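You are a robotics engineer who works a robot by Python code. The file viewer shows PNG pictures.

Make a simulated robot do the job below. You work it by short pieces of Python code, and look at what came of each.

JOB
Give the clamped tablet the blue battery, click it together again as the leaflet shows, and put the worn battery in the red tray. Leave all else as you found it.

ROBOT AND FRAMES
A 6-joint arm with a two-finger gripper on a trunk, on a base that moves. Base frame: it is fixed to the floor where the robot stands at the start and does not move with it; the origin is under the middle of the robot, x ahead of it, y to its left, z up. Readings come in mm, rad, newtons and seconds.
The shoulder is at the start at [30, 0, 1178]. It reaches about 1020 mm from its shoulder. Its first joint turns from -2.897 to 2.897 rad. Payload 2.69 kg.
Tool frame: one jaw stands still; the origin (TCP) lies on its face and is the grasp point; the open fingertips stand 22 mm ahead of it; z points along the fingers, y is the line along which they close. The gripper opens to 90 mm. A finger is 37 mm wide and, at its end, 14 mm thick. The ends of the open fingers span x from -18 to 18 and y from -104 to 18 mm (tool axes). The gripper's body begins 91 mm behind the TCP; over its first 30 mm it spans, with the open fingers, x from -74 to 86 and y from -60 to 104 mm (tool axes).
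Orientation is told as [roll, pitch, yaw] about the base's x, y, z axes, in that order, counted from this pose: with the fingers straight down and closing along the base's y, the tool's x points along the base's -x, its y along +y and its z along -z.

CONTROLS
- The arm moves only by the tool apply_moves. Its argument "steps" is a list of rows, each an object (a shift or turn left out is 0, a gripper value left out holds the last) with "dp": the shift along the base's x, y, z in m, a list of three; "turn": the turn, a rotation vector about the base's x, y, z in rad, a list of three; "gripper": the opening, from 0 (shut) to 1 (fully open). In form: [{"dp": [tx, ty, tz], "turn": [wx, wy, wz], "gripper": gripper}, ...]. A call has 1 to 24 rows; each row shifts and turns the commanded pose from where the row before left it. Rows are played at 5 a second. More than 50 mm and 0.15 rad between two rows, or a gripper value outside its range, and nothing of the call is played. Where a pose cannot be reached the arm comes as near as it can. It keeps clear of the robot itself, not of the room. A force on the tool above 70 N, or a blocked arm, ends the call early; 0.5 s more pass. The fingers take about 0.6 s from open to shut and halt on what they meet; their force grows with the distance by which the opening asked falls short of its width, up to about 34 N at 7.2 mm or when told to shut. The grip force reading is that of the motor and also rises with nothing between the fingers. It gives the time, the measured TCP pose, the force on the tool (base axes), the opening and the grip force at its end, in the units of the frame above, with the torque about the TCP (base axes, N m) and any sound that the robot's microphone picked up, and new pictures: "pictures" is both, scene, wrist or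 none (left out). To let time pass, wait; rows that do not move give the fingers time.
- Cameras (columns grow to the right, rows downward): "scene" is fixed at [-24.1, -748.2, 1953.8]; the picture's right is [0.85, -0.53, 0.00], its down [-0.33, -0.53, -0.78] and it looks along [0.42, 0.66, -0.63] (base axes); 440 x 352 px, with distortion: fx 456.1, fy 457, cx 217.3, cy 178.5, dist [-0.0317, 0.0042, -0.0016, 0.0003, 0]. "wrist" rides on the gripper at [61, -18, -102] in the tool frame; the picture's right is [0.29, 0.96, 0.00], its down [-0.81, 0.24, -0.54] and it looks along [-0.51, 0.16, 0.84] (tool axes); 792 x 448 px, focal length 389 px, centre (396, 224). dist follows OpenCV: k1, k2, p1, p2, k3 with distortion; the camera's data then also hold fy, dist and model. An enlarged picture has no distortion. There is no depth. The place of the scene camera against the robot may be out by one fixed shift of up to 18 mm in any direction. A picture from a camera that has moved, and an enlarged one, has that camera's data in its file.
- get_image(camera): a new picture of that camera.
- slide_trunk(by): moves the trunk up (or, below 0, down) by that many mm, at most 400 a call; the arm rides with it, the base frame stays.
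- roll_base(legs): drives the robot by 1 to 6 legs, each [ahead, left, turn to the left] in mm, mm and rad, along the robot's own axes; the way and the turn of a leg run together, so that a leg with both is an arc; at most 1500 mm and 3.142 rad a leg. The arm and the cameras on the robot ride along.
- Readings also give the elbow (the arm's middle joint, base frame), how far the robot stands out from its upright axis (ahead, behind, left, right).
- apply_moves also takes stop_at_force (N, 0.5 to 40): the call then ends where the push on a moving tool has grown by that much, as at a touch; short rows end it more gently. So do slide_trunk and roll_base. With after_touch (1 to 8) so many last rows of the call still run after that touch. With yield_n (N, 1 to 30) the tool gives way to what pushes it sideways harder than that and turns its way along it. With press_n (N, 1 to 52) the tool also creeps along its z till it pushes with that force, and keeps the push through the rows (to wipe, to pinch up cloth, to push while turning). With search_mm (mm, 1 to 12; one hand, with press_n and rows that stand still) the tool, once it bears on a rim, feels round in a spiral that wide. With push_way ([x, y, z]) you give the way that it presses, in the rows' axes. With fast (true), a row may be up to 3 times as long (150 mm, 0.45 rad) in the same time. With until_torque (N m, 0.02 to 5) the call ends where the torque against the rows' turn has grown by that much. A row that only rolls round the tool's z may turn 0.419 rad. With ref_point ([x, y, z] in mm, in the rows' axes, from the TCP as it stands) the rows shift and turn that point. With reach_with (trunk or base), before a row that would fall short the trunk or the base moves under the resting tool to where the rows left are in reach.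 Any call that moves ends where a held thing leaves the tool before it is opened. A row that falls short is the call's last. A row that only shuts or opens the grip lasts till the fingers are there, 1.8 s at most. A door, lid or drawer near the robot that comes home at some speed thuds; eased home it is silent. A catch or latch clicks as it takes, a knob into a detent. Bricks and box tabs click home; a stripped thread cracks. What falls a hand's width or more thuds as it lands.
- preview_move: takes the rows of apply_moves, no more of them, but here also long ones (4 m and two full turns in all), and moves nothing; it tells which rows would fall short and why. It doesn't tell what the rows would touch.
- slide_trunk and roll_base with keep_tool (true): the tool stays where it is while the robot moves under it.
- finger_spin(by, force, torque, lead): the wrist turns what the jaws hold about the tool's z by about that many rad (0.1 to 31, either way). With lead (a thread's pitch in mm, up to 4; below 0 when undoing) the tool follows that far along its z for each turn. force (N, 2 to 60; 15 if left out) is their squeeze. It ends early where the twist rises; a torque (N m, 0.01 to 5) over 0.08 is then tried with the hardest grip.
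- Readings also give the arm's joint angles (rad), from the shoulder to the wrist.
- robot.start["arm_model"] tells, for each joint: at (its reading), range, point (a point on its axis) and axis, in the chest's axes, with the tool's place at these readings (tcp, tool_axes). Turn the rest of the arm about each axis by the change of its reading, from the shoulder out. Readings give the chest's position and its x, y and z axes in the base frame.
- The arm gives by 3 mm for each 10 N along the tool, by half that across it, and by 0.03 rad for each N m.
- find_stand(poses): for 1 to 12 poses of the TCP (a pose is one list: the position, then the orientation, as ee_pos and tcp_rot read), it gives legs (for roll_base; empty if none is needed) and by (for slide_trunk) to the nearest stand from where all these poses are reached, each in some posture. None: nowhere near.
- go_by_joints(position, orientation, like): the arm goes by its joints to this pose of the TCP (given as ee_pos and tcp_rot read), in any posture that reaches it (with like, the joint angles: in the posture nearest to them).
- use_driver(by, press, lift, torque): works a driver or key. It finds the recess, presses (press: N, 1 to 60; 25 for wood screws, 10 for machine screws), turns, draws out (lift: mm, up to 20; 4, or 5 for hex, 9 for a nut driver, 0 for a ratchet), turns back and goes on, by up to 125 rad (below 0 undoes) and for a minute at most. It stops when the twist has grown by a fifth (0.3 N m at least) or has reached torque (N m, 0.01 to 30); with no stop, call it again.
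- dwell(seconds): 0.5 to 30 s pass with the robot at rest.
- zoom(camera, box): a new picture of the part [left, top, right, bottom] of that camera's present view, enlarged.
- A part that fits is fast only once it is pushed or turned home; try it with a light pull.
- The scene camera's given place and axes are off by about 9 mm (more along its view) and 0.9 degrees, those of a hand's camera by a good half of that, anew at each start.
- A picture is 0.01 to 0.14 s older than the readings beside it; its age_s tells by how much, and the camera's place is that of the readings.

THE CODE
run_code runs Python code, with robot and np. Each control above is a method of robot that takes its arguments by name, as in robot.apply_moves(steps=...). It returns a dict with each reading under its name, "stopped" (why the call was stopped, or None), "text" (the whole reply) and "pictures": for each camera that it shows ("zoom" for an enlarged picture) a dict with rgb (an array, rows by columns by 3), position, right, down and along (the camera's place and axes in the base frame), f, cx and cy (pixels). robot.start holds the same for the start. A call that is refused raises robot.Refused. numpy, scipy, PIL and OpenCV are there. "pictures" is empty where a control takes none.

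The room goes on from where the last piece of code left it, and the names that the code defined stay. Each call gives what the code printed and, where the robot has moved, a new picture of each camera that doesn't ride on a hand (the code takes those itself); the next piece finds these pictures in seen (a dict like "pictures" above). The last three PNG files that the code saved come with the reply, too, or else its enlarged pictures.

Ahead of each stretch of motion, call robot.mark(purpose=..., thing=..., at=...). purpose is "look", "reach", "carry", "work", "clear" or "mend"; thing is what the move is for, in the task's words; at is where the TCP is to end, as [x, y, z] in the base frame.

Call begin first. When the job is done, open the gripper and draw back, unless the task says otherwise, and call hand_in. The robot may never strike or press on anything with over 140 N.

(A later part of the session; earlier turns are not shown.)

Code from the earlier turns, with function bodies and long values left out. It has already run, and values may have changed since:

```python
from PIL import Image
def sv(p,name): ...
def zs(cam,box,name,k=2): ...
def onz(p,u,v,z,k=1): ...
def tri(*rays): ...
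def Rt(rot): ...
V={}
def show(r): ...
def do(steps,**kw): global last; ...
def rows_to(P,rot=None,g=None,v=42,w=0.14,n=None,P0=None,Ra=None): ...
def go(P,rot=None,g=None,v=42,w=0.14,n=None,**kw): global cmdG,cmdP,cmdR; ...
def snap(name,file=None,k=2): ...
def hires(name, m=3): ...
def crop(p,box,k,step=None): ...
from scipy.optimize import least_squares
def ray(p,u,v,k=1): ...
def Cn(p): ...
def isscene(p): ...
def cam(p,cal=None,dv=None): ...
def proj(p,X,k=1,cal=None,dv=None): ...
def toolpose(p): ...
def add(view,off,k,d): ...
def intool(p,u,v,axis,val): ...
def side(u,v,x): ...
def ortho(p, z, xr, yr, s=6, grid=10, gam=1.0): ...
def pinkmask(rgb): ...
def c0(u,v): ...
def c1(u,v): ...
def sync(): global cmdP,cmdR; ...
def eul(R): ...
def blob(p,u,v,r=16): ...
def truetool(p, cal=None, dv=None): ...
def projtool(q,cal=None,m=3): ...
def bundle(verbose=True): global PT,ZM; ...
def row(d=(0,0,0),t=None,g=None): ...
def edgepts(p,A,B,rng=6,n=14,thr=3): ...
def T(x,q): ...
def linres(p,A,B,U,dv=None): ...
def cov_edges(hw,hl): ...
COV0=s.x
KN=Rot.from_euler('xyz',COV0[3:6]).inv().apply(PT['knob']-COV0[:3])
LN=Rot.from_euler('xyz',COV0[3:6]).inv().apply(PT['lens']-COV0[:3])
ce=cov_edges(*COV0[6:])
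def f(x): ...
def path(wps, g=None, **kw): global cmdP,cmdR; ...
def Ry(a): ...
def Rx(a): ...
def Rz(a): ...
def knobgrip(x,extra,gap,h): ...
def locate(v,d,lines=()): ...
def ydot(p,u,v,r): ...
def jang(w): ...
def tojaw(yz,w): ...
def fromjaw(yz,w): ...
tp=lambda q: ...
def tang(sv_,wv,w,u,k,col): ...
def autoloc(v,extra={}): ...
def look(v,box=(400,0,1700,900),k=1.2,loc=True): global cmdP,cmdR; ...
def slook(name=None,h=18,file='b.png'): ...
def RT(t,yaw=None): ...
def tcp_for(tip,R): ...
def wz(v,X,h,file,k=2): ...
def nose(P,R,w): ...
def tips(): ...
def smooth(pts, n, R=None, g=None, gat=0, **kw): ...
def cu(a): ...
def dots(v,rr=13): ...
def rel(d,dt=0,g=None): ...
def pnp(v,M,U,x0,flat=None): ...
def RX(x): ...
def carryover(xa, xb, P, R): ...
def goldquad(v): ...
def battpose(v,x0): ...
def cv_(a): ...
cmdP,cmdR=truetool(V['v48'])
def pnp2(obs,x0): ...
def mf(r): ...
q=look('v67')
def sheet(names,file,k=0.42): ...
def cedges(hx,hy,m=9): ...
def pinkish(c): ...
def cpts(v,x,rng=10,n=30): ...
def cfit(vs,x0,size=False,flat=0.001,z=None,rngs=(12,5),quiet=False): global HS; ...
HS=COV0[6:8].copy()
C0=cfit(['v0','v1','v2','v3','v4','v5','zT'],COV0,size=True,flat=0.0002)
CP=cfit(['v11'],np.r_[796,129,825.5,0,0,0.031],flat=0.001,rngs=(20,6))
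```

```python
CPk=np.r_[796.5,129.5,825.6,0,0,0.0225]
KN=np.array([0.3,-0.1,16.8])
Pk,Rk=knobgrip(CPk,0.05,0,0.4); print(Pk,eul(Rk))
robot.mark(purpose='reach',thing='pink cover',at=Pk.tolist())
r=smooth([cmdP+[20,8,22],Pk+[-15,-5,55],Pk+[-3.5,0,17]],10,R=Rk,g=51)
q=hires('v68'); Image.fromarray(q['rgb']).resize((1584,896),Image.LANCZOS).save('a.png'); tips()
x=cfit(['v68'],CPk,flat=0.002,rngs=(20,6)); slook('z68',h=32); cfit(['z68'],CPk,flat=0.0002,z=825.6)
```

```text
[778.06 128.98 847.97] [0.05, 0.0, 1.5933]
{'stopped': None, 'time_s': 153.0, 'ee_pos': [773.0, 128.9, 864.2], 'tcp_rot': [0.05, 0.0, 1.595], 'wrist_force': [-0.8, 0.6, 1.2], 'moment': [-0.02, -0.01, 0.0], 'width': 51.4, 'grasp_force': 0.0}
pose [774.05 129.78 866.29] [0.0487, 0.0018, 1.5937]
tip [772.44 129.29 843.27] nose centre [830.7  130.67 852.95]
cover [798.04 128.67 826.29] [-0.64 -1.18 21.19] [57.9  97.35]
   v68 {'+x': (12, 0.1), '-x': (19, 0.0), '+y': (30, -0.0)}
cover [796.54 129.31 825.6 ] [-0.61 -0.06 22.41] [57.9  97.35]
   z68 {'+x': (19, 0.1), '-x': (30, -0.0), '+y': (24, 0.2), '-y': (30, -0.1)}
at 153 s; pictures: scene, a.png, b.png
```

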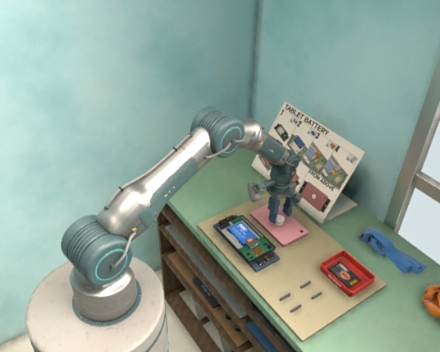

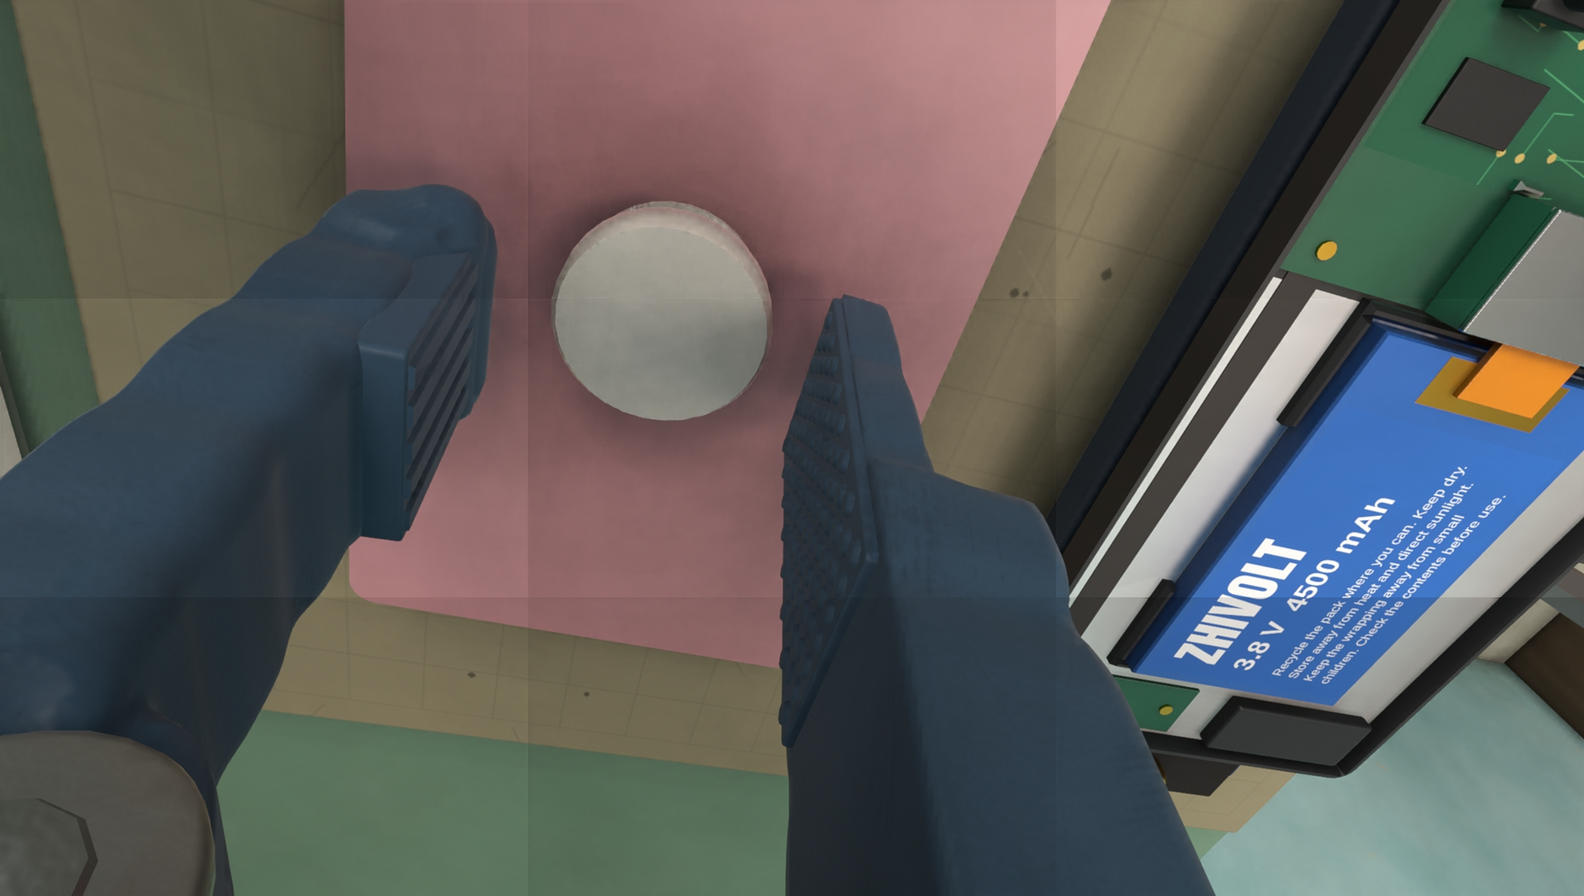

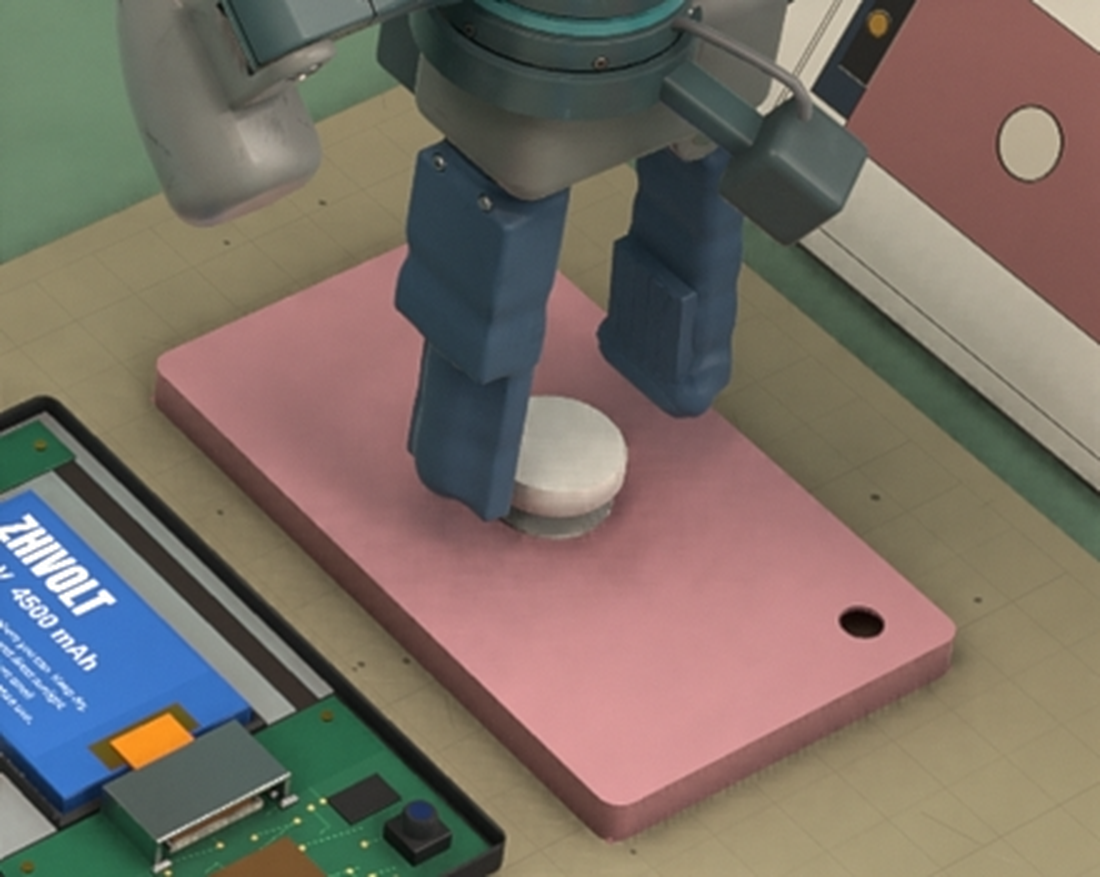

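```python
p=V['v68']
d={'s7':blob(p,1014*1.5,293*1.5,11),'s8':blob(p,1106*1.5,274*1.5),'m1':(1326.5*1.5,250.5*1.5),'m4':(1166*1.5,710*1.5),'s2':blob(p,586*1.5,694*1.5),'s3':blob(p,471*1.5,675*1.5),'p7':(1519.5*1.5,158*1.5),'p8':(1551.5*1.5,159*1.5)}
for n,u in d.items(): print(n,np.round(u,1),proj(p,PT[n]))
```

```text
s7 [1521.9  439.3] [1475.24  389.63]
s8 [1660.8  412.4] [1526.66  442.42]
m1 [1989.8  375.8] [1991.87  376.92]
m4 [1749. 1065.] [1560.02 1033.08]
s2 [ 880.  1041.3] [ 887.6  1041.88]
s3 [ 707.4 1012.4] [ 716.04 1013.08]
p7 [2279.2  237. ] [2277.96  237.99]
p8 [2327.2  238.5] [2325.66  238.23]
at 153 s; pictures: none, as the robot has not moved
```

```python
d['s8']=d.pop('s7'); u=d.pop('m4'); print(proj(p,PT['m2']),u); d['m2']=u
cmdP,cmdR=locate('v68',d)
x=cfit(['v68'],CPk,flat=0.0005,rngs=(20,6)); CPk=cfit(['v68','z68'],CPk,flat=0.0003,rngs=(20,6))
Pk,Rk=knobgrip(x,0.05,0.3,0.2); print(Pk,eul(Rk),Pk-cmdP)
```

```text
[1751.62 1064.57] (1749.0, 1065.0)
v68 true [773.05 130.09 865.59] [0.0489, 0.0005, 1.5962] cost 7.2
cover [797.06 129.18 825.57] [ 0.02 -0.18 23.94] [57.9  97.35]
   v68 {'+x': (12, 0.1), '-x': (19, 0.0), '+y': (30, -0.0)}
cover [796.96 129.59 825.23] [-0.51 -1.47 22.6 ] [57.9  97.35]
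   v68 {'+x': (12, 2.2), '-x': (19, -0.2), '+y': (30, -0.1)}
   z68 {'+x': (19, -0.2), '-x': (30, -0.2), '+y': (24, 0.2), '-y': (30, -0.1)}
[778.31 128.63 847.74] [0.0498, -0.0, 1.5947] [  5.26  -1.47 -17.85]
at 153 s; pictures: none, as the robot has not moved
```

```python
r=path([(Pk+[-2.2,0,9],Rk,2),(Pk+[-1.5,0,3],None,2),(Pk+[-1.3,0,0.3],None,2)],stop_at_force=3)
q=hires('v69'); Image.fromarray(q['rgb']).resize((1584,896),Image.LANCZOS).save('a.png'); tips()
x=cfit(['v69'],CPk,flat=0.001,rngs=(20,6)); Pk,Rk=knobgrip(x,0.05,0,0.0); print(Pk-truetool(q)[0],eul(Rk))
```

```text
{'stopped': None, 'time_s': 154.7, 'ee_pos': [778.0, 127.7, 848.3], 'tcp_rot': [0.05, 0.0, 1.595], 'wrist_force': [-0.2, 0.6, 0.0], 'moment': [0.02, 0.0, -0.03], 'width': 51.4, 'grasp_force': 0.0}
pose [778.24 127.35 849.06] [0.049, -0.0008, 1.5932]
tip [777.03 127.51 826.71] nose centre [835.29 128.86 836.37]
cover [798.25 128.22 825.56] [ 0.15 -0.26 20.77] [57.9  97.35]
   v69 {'+x': (14, 0.1), '-x': (20, 0.0), '+y': (29, -0.0)}
[ 1.56  0.39 -1.53] [0.0497, -0.0002, 1.5916]
at 155 s; pictures: scene, a.png
```

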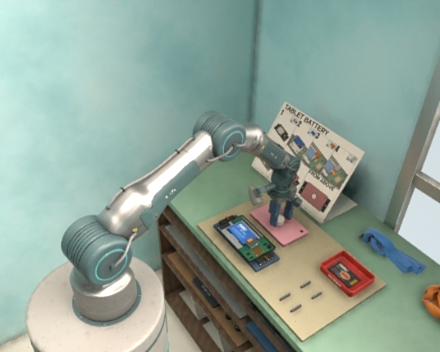

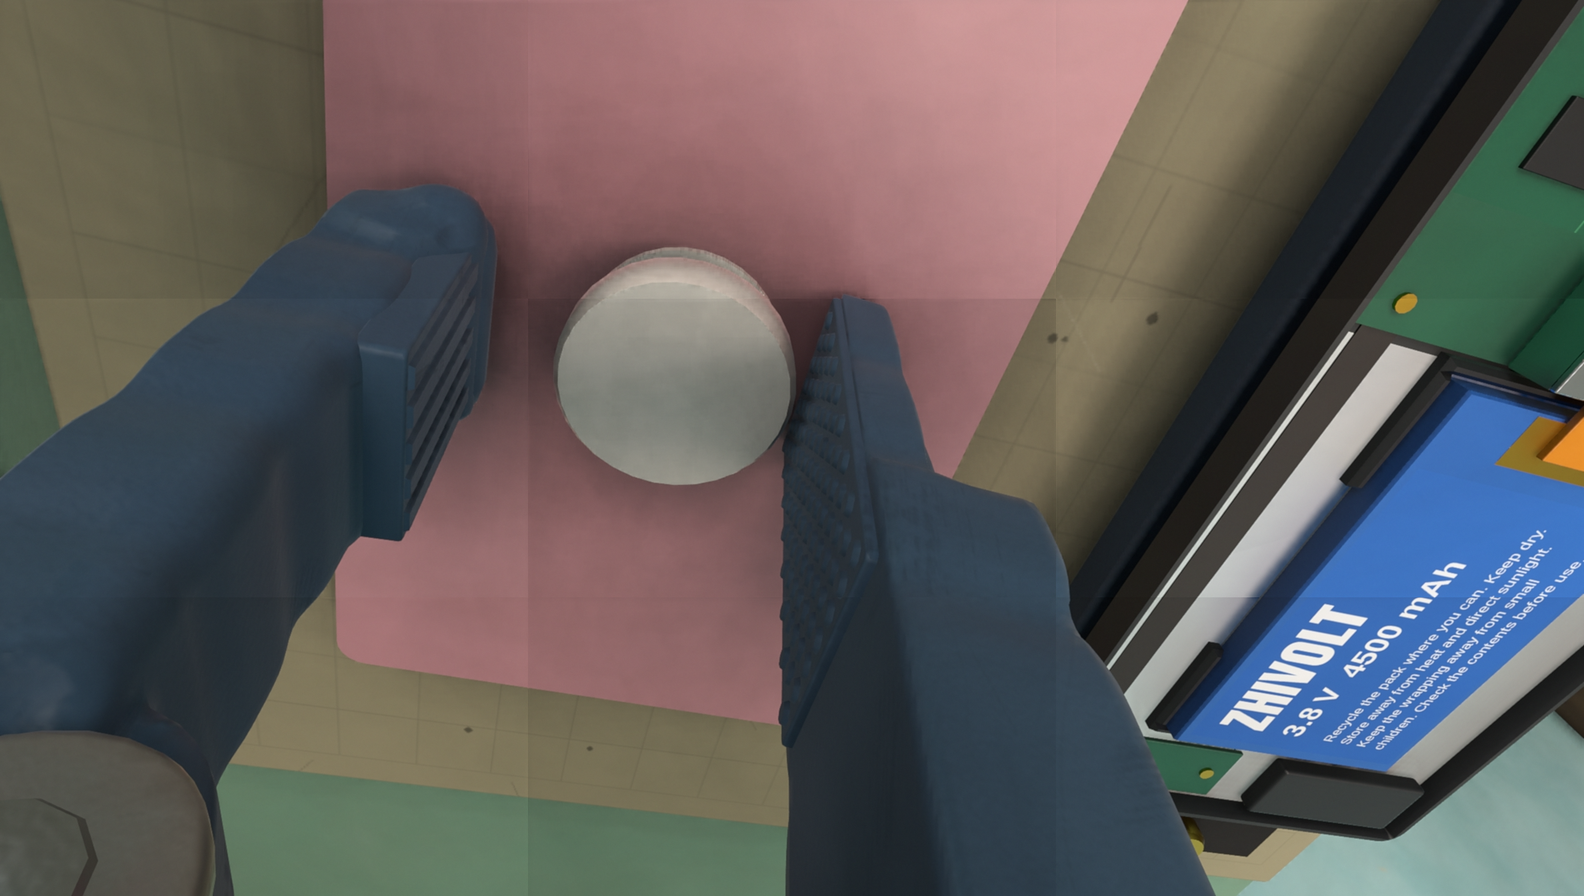

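```python
r=do([row((1.3,0.4,-1.3),(0,0.008,0)),row(g=0),row(),row()]); sync()
q=hires('v70'); Image.fromarray(q['rgb']).resize((1584,896),Image.LANCZOS).save('a.png'); tips()
def inhand(v,x0,flat=0.05):
    x=cfit([v],x0,flat=flat,rngs=(20,6)); P,R=truetool(V[v]); Rc=RX(x); print('   tool in cover',Rc.T@(P-x[:3]),eul(Rc.T@R)); return x
x70=inhand('v70',CPk); inhand('v11',CP); inhand('v5',C0)
```

```text
{'stopped': None, 'time_s': 156.0, 'ee_pos': [778.1, 129.4, 848.0], 'tcp_rot': [0.062, -0.002, 1.595], 'wrist_force': [1.0, -0.3, -0.7], 'moment': [0.02, 0.01, -0.01], 'width': 36.2, 'grasp_force': 34.1}
    ['mean force: [0.01, -0.13, 0.53]']
pose [779.17 129.14 846.85] [0.0614, -0.0024, 1.595]
tip [777.28 129.28 825.47] nose centre [820.66 130.31 834.5 ]
cover [796.43 129.33 825.32] [-0.02 -0.37 21.3 ] [57.9  97.35]
   v70 {'+x': (14, -0.0), '-x': (20, -0.0), '+y': (28, 0.0)}
   tool in cover [-17.24   0.17  21.54] [0.0618, -0.0024, 1.5737]
cover [795.71 129.1  826.46] [ -1.35 -14.2   23.88] [57.9  97.35]
   v11 {'+x': (14, -0.0), '-x': (20, -0.0), '+y': (28, -0.0)}
   tool in cover [-17.22   0.09  21.72] [0.0704, -0.0055, 1.5745]
cover [643.39 117.08 851.31] [-1.76 -0.51 33.48] [57.9  97.35]
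   v5 {'+x': (14, -0.0), '-x': (20, -0.0), '+y': (27, -0.0)}
   tool in cover [-17.8    1.01  21.99] [-0.0023, 0.0027, 1.5648]
at 156 s; pictures: scene, a.png
```

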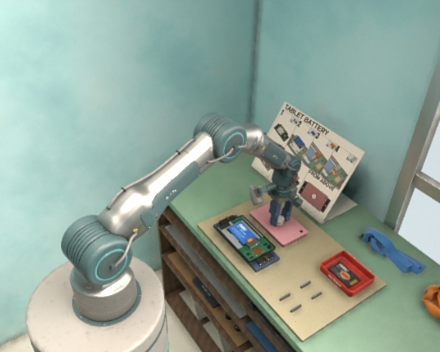

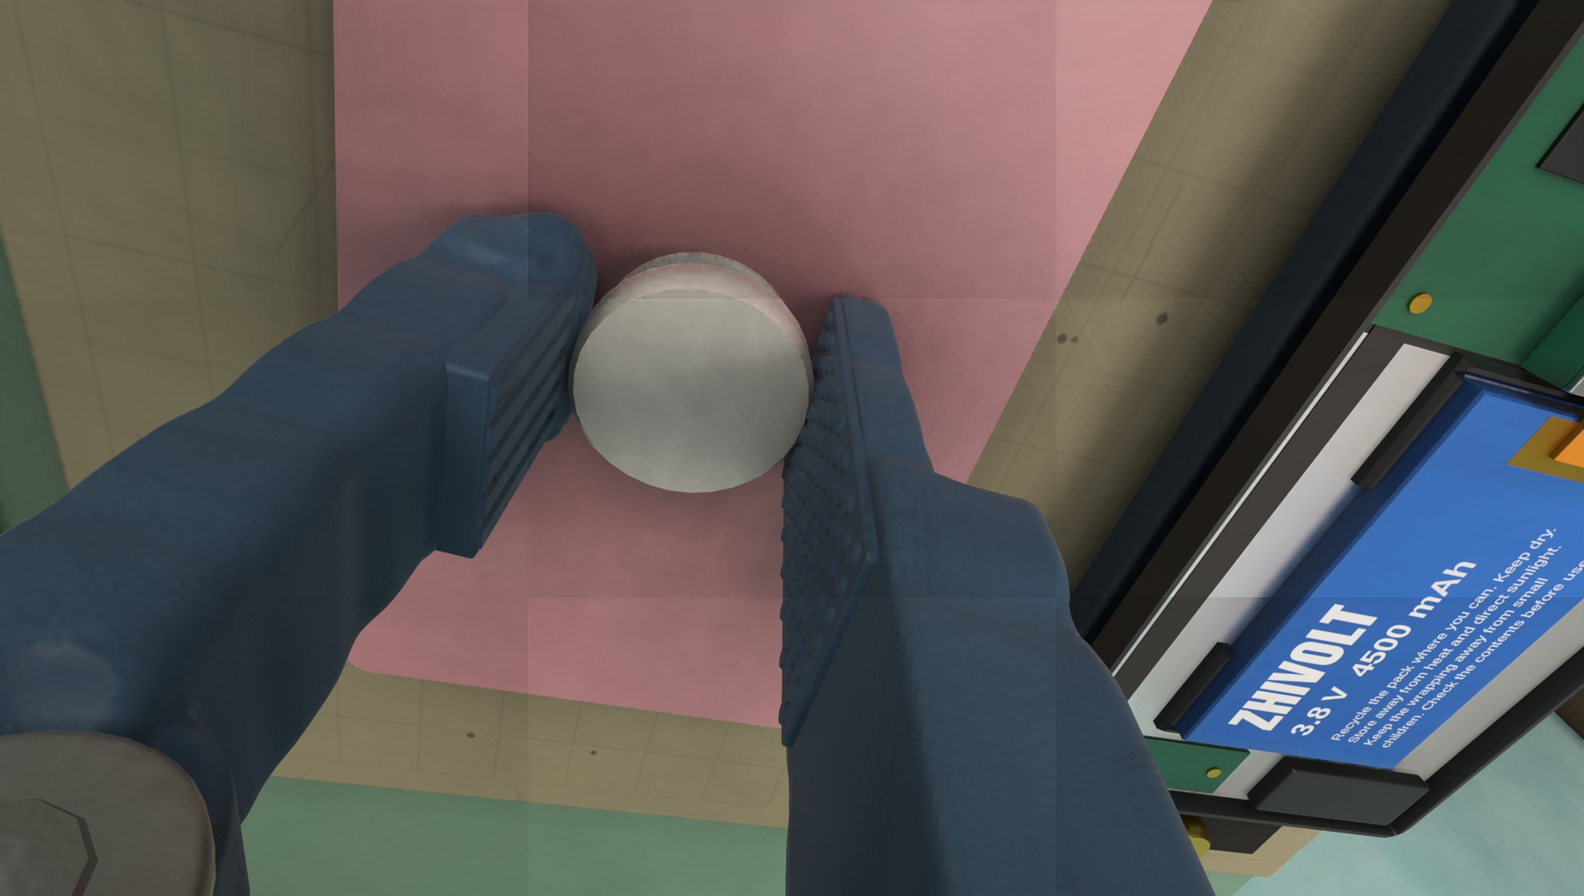

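```python
P70,R70=truetool(V['v70']); C0=np.r_[643.41,117.03,851.33,0,0,0.0336]
Pc,Rc_=carryover(x70,C0,P70,R70); print(Pc,eul(Rc_))
robot.mark(purpose='carry',thing='pink cover',at=Pc.tolist())
r=do([row((0,0,2)),row((0,0,4)),row((-0.5,0,6)),row((-1,0,6))]); sync()
q=hires('v71'); x71=inhand('v71',x70+[-1.5,0,18,0,0,0])
```

```text
[626.17 116.62 872.87] [0.0618, -0.0024, 1.6073]
{'stopped': None, 'time_s': 157.3, 'ee_pos': [776.9, 128.9, 864.0], 'tcp_rot': [0.062, -0.002, 1.597], 'wrist_force': [0.6, -0.4, -0.5], 'moment': [0.02, 0.04, 0.03], 'width': 36.2, 'grasp_force': 34.1}
pose [777.96 130.05 864.77] [0.0602, -0.0033, 1.594]
cover [795.24 130.3  843.25] [ 0.42 -1.49 20.27] [57.9  97.35]
   v71 {'+x': (14, -0.0), '-x': (20, 0.0), '+y': (28, 0.0)}
   tool in cover [-17.26   0.11  21.55] [0.0617, -0.0028, 1.5737]
at 157 s; pictures: scene, 1054_zoom.png, 1055_zoom.png, 1056_zoom.png
```

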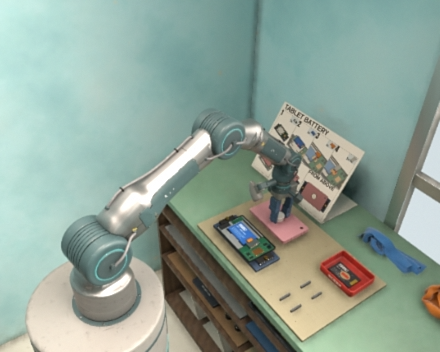

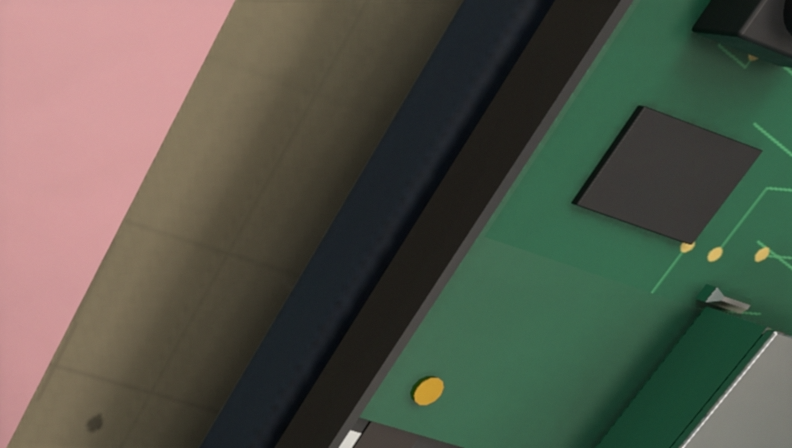

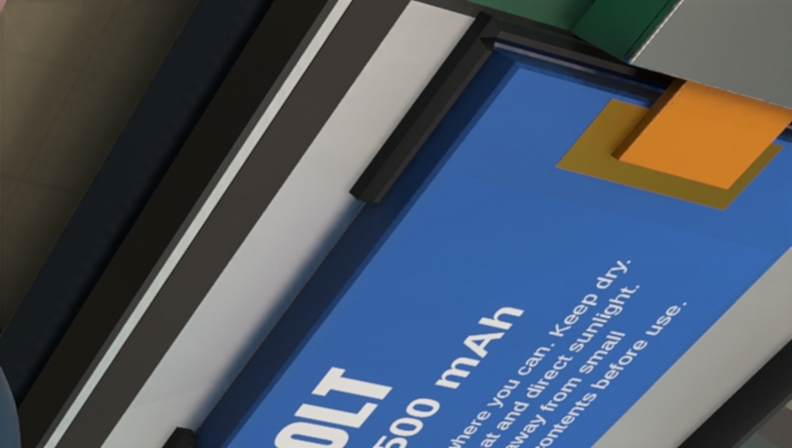

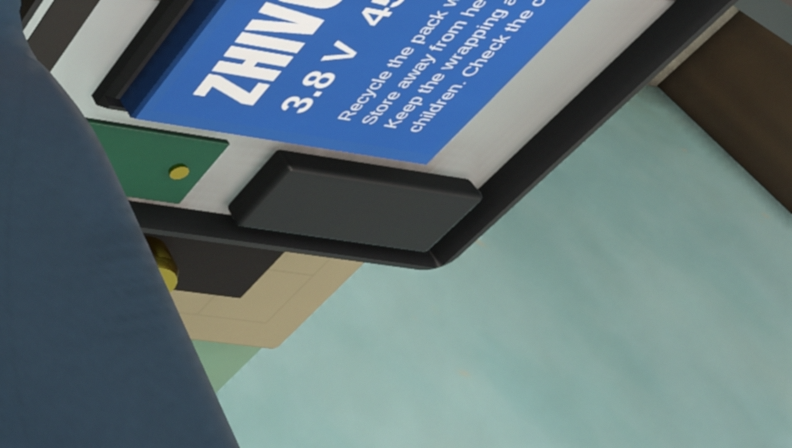

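```python
from math import comb
E=Pc+[0,0,12]
ctrl=[cmdP+[-3,0,52],[735,118,905],[660,117,900],E+[0,0,24],E]
C=np.array([cmdP]+[np.array(c,float) for c in ctrl]); m=len(C)-1; t=np.linspace(0,1,21)
B=sum(comb(m,i)*(t**i*(1-t)**(m-i))[:,None]*C[i] for i in range(m+1))
over=(B[:,0]<748)&(B[:,0]>631); print('lowest skirt over tablet',B[over,2].min()-34.6)
assert B[over,2].min()-34.6>857
r=smooth(ctrl,16,R=Rc_)
q=hires('v72'); Image.fromarray(q['rgb']).resize((1584,896),Image.LANCZOS).save('a.png'); x72=inhand('v72',C0+[0,0,12,0,0,0])
V['z72']=zs('scene',[208,205,288,275],'b.png',2.5); cfit(['z72'],x72,flat=0.002,z=x72[2])
```

```text
lowest skirt over tablet 862.3125932864453
{'stopped': None, 'time_s': 160.9, 'ee_pos': [625.8, 115.2, 884.9], 'tcp_rot': [0.061, -0.002, 1.604], 'wrist_force': [-0.7, 0.0, -0.1], 'moment': [0.0, 0.05, -0.04], 'width': 36.2, 'grasp_force': 33.8}
pose [626.47 116.6  884.91] [0.0591, 0.0006, 1.6041]
cover [643.78 116.81 863.42] [-2.46 -3.16 30.18] [57.9  97.35]
   v72 {'+x': (14, -0.0), '-x': (20, -0.0), '+y': (28, -0.0)}
   tool in cover [-17.24   0.26  21.54] [0.0622, -0.0019, 1.5739]
cover [642.9  117.13 863.42] [-2.26 -3.3  30.03] [57.9  97.35]
   z72 {'+x': (18, 0.0), '-x': (30, -0.0), '+y': (22, -0.0), '-y': (30, -0.0)}
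at 161 s; pictures: scene, a.png, b.png
```

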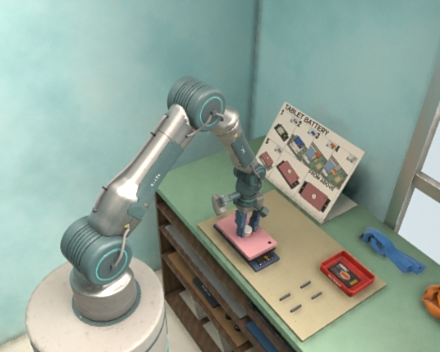

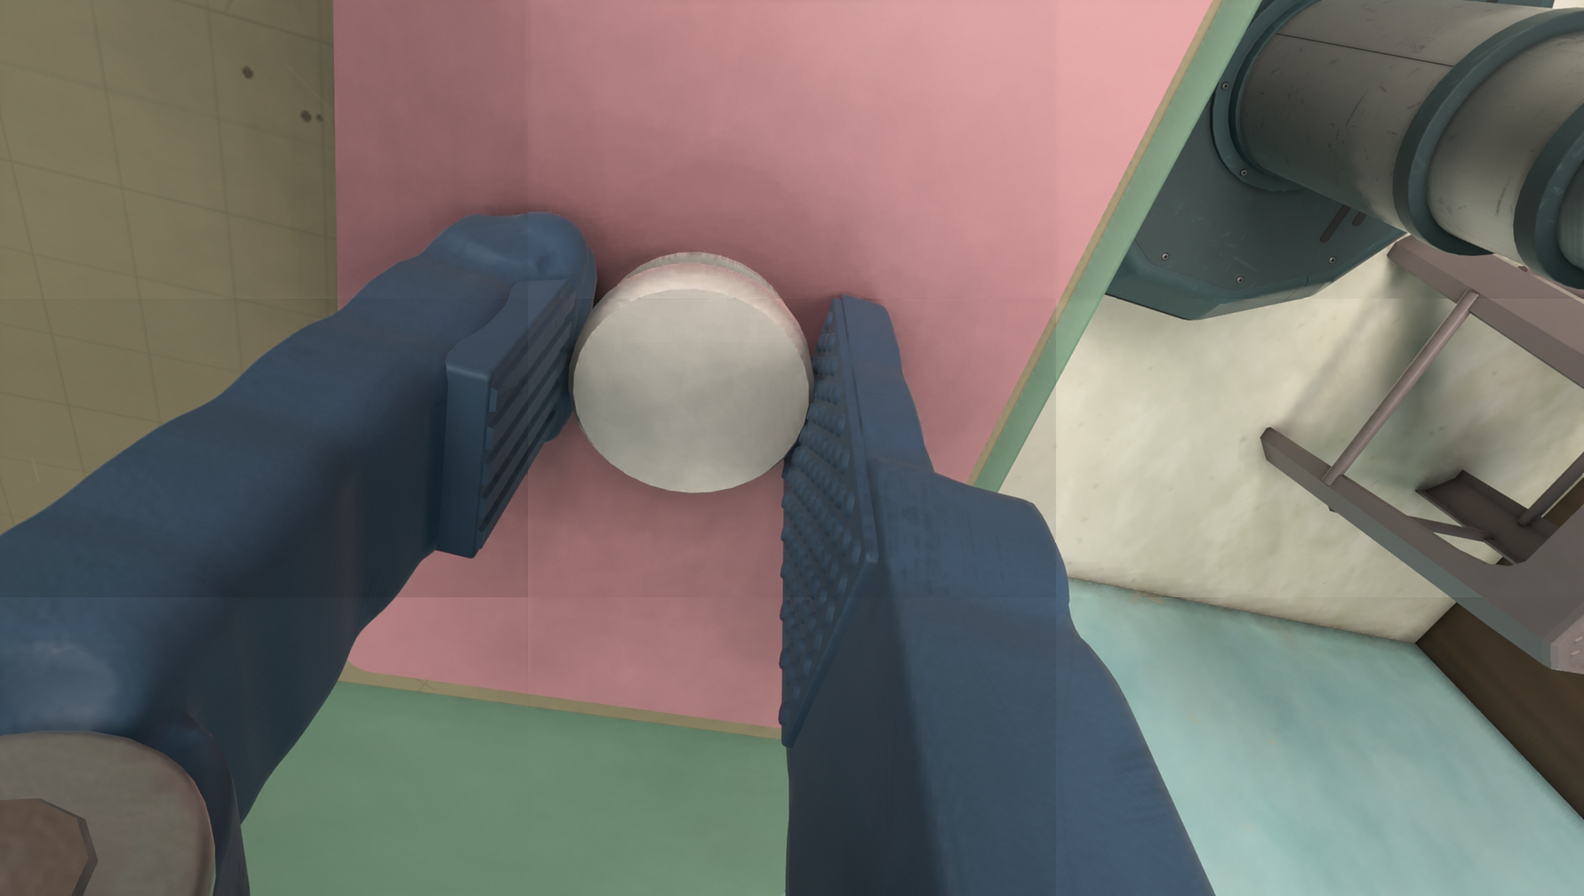

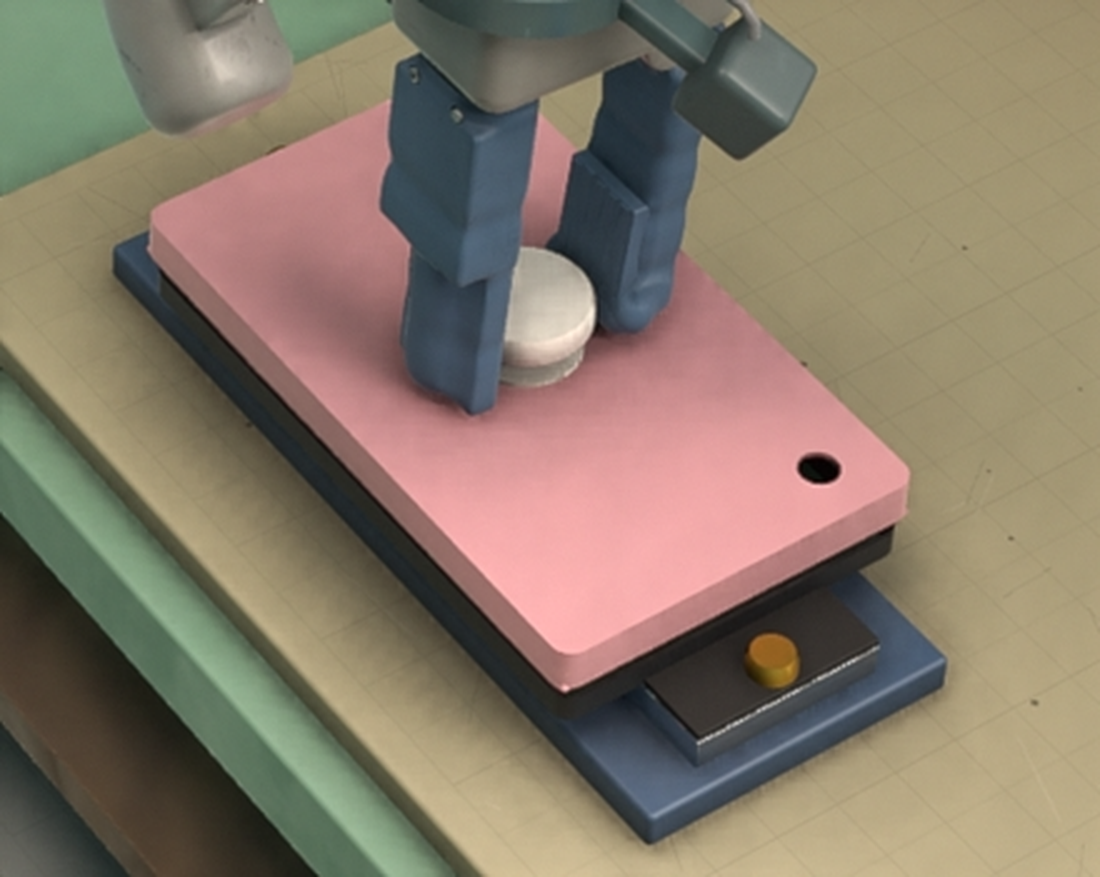

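```python
def covnow(v,z,x0):
    p=V[v]; p['dv']=np.zeros(6)
    x=cfit([v],x0,flat=0.05,rngs=(20,6),quiet=True); xs_=cfit([z],x,flat=0.003,z=x[2],quiet=True)
    O={v:cpts(v,x,5),z:cpts(z,xs_,3)}; E=cedges(*HS)
    d={n:blob(p,*blob(p,*proj(p,PT[n]),14),11) for n in ['s7','s8']}
    def f(y):
        xx,dv=y[:6],y[6:]
        r=[linres(p,T(xx,E[e][0]),T(xx,E[e][1]),U,dv) for e,U in O[v].items()]+[linres(V[z],T(xx,E[e][0]),T(xx,E[e][1]),U)/1.0 for e,U in O[z].items()]
        r+=[(proj(p,PT[n],dv=dv)-np.array(u))/1.0 for n,u in d.items()]+[dv/[.6,.6,.6,.0015,.0015,.0015]]
        return np.concatenate(r)
    s=least_squares(f,np.r_[x,np.zeros(6)],x_scale='jac',loss='soft_l1'); p['dv']=s.x[6:]; x=s.x[:6]
    print('cover - seat',x[:3]-C0[:3],(x[3:]-C0[3:])*1000,'cost',round(s.cost,1),'res',s.fun[-10:].round(1)); print('tool',truetool(p)[0],eul(truetool(p)[1])); return x
x72=covnow('v72','z72',x72)
```

```text
cover - seat [-0.86 -0.32 12.54] [-2.91 -1.18 -3.42] cost 3.1 res [ 0.4 -0.2  0.6  0.   1.7  0.5 -0.4 -0.4  1.1  0.6]
tool [625.28 116.41 885.41] [0.061, 0.0005, 1.6042]
at 161 s; pictures: none, as the robot has not moved
```

```python
r=do([row((0.3,0.15,-2),(0.001,0.0007,0.0017))]*2+[row((0,0,-1.5))],stop_at_force=4); sync()
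q=hires('v73'); V['z73']=zs('scene',[208,205,288,275],'b.png',2.5); x73=covnow('v73','z73',x72+[0.6,0.3,-5.5,0,0,0])
```

```text
{'stopped': None, 'time_s': 161.8, 'ee_pos': [625.5, 114.7, 879.4], 'tcp_rot': [0.061, -0.002, 1.604], 'wrist_force': [-0.9, 0.1, -1.3], 'moment': [0.04, 0.02, -0.01], 'width': 36.2, 'grasp_force': 33.5}
pose [625.78 116.1  880.16] [0.0581, -0.0022, 1.6038]
cover - seat [ 0.06 -1.    7.48] [-1.78 -3.55 -3.61] cost 1.3 res [ 0.2 -0.1  0.1 -0.  -0.3 -0.5 -0.8  0.5  0.2  0.3]
tool [626.14 115.59 880.31] [0.0584, -0.0014, 1.6037]
at 162 s; pictures: scene, b.png
```

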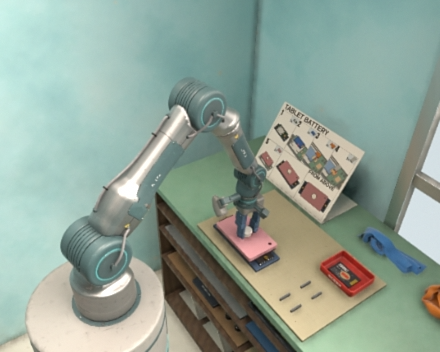

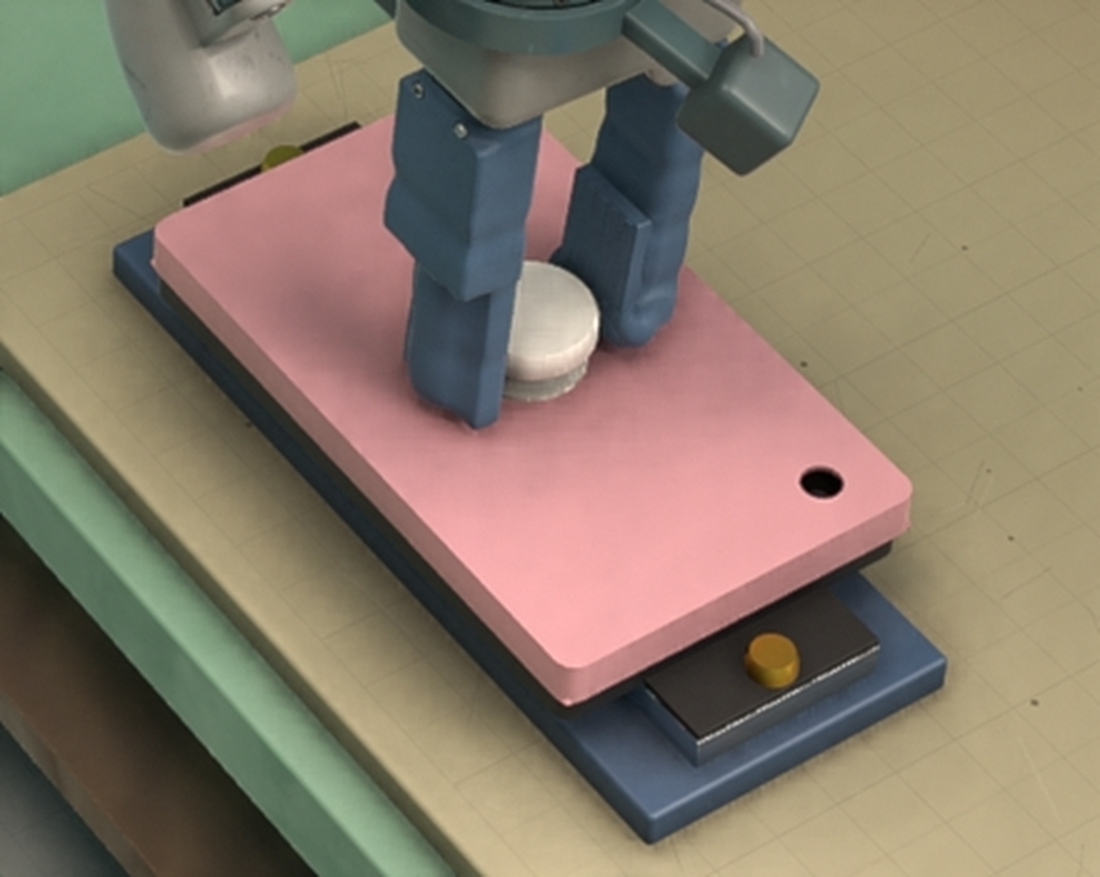

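```python
r=do([row((0,0.8,-0.5),(0.001,0.002,0.002)),row((0,0.1,-1),(0,0.001,0.001))]+[row((-0.04,0,-1.2))]*6,stop_at_force=5); sync()
q=hires('v74'); V['z74']=zs('scene',[208,205,288,275],'b.png',2.5); x74=covnow('v74','z74',C0+[0,0,cmdP[2]-872.9,0,0,0])
```

```text
{'stopped': "stopped in row 8: the force on the tool changed by as much as was asked; the commanded pose now lies on the row's line, as far along as the tool got", 'time_s': 164.1, 'ee_pos': [626.4, 116.4, 873.3], 'tcp_rot': [0.062, -0.001, 1.612], 'wrist_force': [-1.7, 0.5, -1.6], 'moment': [0.02, -0.13, -0.02], 'width': 36.2, 'grasp_force': 33.5}
    ['heard: snap', "stopped in row 8: the force on the tool changed by as much as was asked; the commanded pose now lies on the row's line, as far along as the tool got"]
pose [625.94 116.13 873.13] [0.0611, -0.0006, 1.6112]
cover - seat [-0.28 -0.19  0.3 ] [-1.   -1.35  3.9 ] cost 1.2 res [-0.1 -0.1  0.   0.2  0.   0.3  0.1  0.1  0.  -0.4]
tool [625.87 116.28 873.16] [0.0607, -0.0006, 1.6117]
at 164 s; pictures: scene, b.png
```

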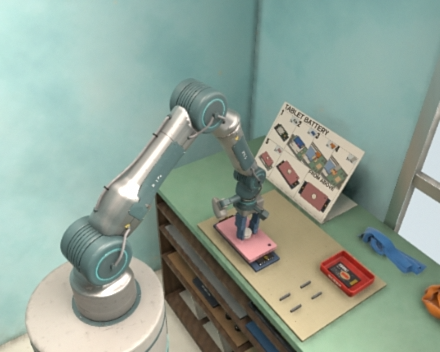

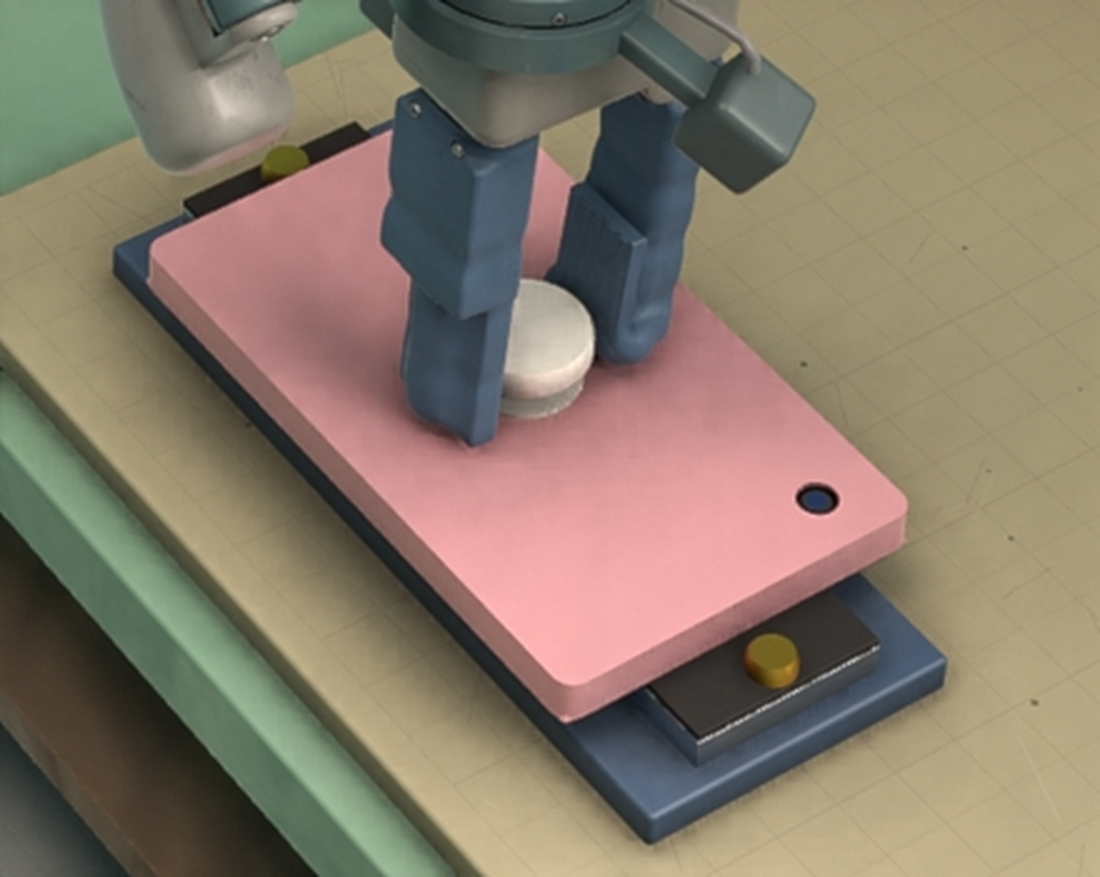

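```python
robot.mark(purpose='work',thing='pink cover',at=Pc.tolist())
r=do([row((-0.1,0,-1.25),(0,0,-0.0005))]*4+[row()]*3); print(r['text'][-300:])
q=hires('v75'); V['z75']=zs('scene',[208,205,288,275],'b.png',2.5); x75=covnow('v75','z75',C0)
```

```text
{'stopped': None, 'time_s': 165.5, 'ee_pos': [626.4, 116.4, 873.2], 'tcp_rot': [0.062, -0.001, 1.612], 'wrist_force': [-2.8, 1.5, 11.4], 'moment': [0.01, -0.11, -0.02], 'width': 36.2, 'grasp_force': 33.1}
    ['mean force: [-2.88, 0.38, 11.35]']
llow a turn about the tool's z of: [4.363, -1.571]
trunk travel left (down, up): [-246.0, 294.0]
robot x, y, heading: [91.2, -2.9, -0.002]
stands out: [605.0, 270.0, 270.0, 270.0]
chest position: [93.2, 1.1, 1177.5]
chest axes: [[1.0, 0.0001, -0.0022], [-0.0001, 1.0, -0.0005], [0.0022, 0.0005, 1.0]]
cover - seat [-0.27 -0.18  0.28] [-1.01 -1.36  3.88] cost 1.2 res [-0.1 -0.1  0.1  0.3  0.   0.2  0.2  0.1  0.  -0.3]
tool [625.89 116.29 873.12] [0.0605, -0.0007, 1.6116]
at 166 s; pictures: scene, b.png
```

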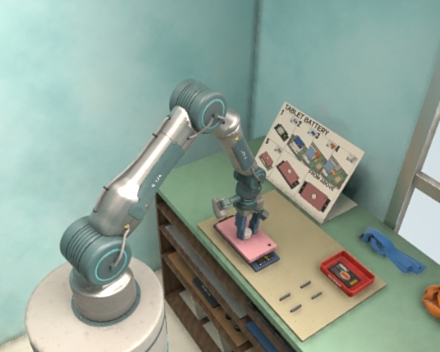

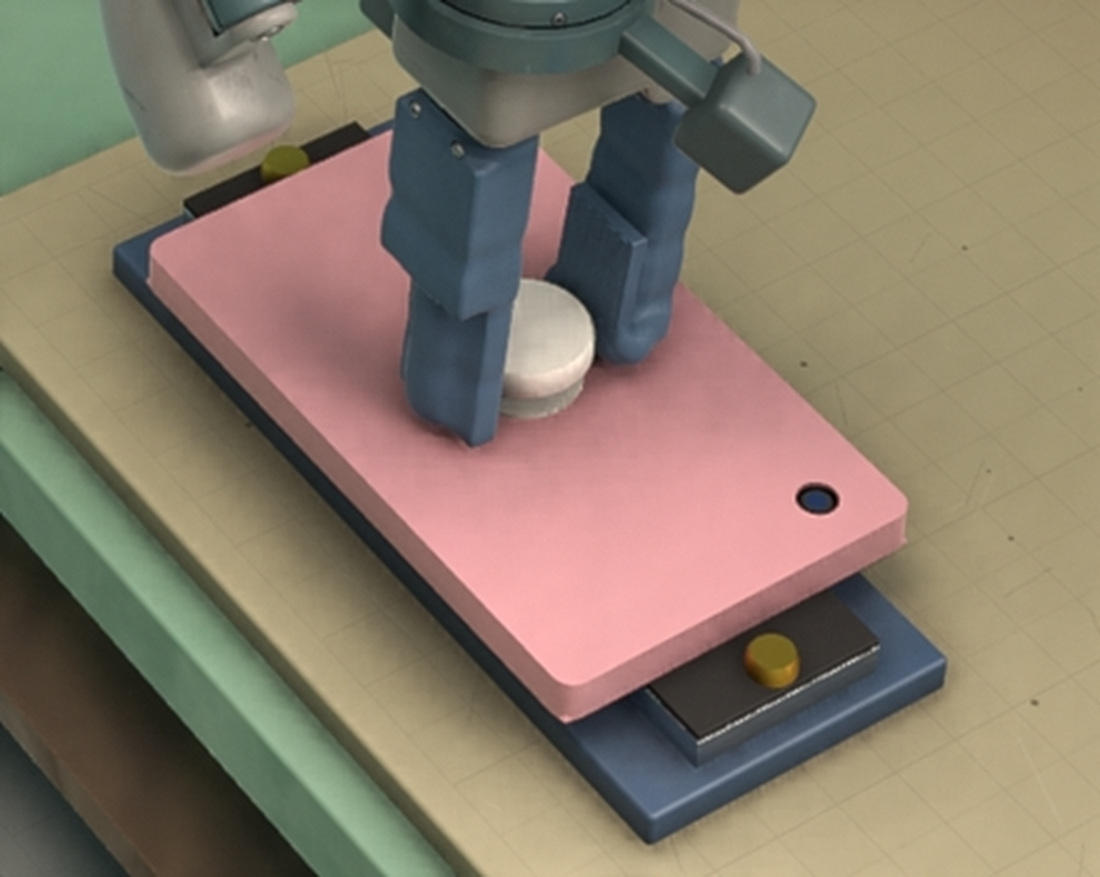

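```python
r=do([row((0.05,0,2.0)),row((0.05,0,2.0)),row((0,0,1.3))]+[row()]*4)
q=hires('v76'); V['z76']=zs('scene',[208,205,288,275],'b.png',2.5); x76=covnow('v76','z76',C0)
```

```text
{'stopped': None, 'time_s': 167.0, 'ee_pos': [626.4, 116.4, 873.3], 'tcp_rot': [0.062, -0.001, 1.612], 'wrist_force': [-1.6, 0.6, -5.3], 'moment': [-0.03, 0.3, -0.02], 'width': 36.2, 'grasp_force': 33.8}
    ['mean force: [-1.38, 0.72, -4.81]']
cover - seat [-0.25 -0.17  0.26] [-1.15 -1.15  3.77] cost 1.2 res [-0.  -0.1  0.1  0.2  0.   0.2  0.1  0.2  0.2 -0.3]
tool [625.89 116.3  873.11] [0.0607, -0.0004, 1.6117]
at 167 s; pictures: scene, b.png
```

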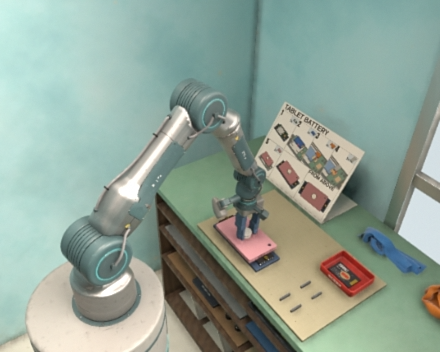

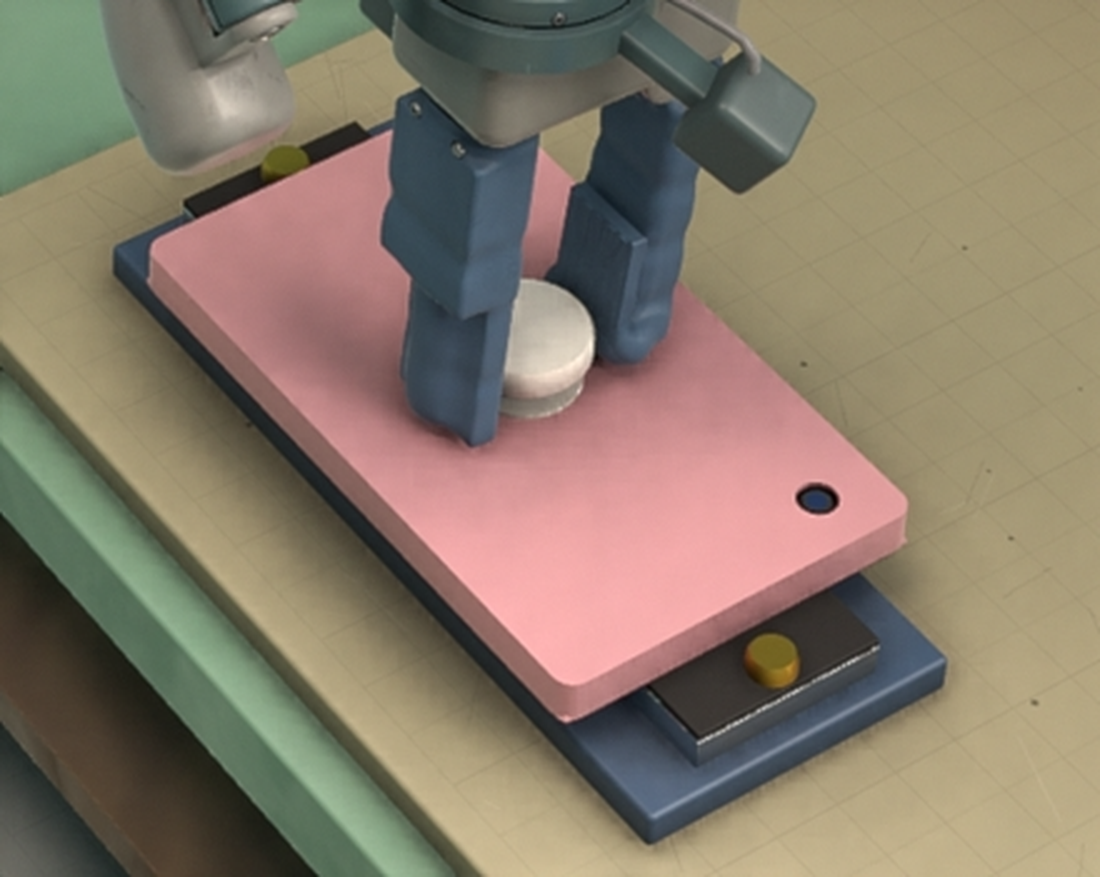

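```python
robot.mark(purpose='clear',thing='pink cover',at=[560,117,1030])
rows=[row((-0.2,0,-1.2)),row(g=56),row((-2.5,0,0.8)),row((-2,0,6)),row((-1,0,14)),row((-3,0,24),g=70),row((-10,0,32)),row((-16,0,32)),row((-16,0,26)),row((-11,0,16)),row((-5,0,7))]
r=do(rows); sync()
V['zEnd']=zs('scene',[208,205,288,275],'b.png',2.5)
a=Image.fromarray(V['zT']['rgb']).resize((900,718),Image.LANCZOS); b=Image.fromarray(V['zEnd']['rgb']).resize((900,718),Image.LANCZOS)
S=Image.new('RGB',(1800,718)); S.paste(a,(0,0)); S.paste(b,(900,0)); S.save('b.png')
cfit(['zEnd'],C0,flat=0.0002,z=C0[2]); print(C0)
z=zs('scene',[150,90,440,352],'a.png',3)
a=Image.fromarray(robot.start['pictures']['scene']['rgb']).resize((880,704),Image.LANCZOS); b=Image.fromarray(robot.get_image(camera='scene')['pictures']['scene']['rgb']).resize((880,704),Image.LANCZOS)
S=Image.new('RGB',(1760,704)); S.paste(a,(0,0)); S.paste(b,(880,0)); S.save('c.png')
```

```text
{'stopped': None, 'time_s': 169.8, 'ee_pos': [559.6, 114.9, 1032.4], 'tcp_rot': [0.06, -0.001, 1.613], 'wrist_force': [0.4, 0.8, 1.3], 'moment': [0.02, -0.02, 0.01], 'width': 70.2, 'grasp_force': 0.1}
pose [ 558.82  115.48 1031.25] [0.059, -0.0016, 1.6099]
cover [643.35 117.05 851.33] [-0.08 -0.13 38.12] [57.9  97.35]
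   zEnd {'+x': (30, 0.2), '-x': (30, -0.3), '+y': (30, -0.0), '-y': (30, -0.0)}
[643.41 117.03 851.33   0.     0.     0.03]
at 170 s; pictures: scene, b.png, a.png, c.png
```

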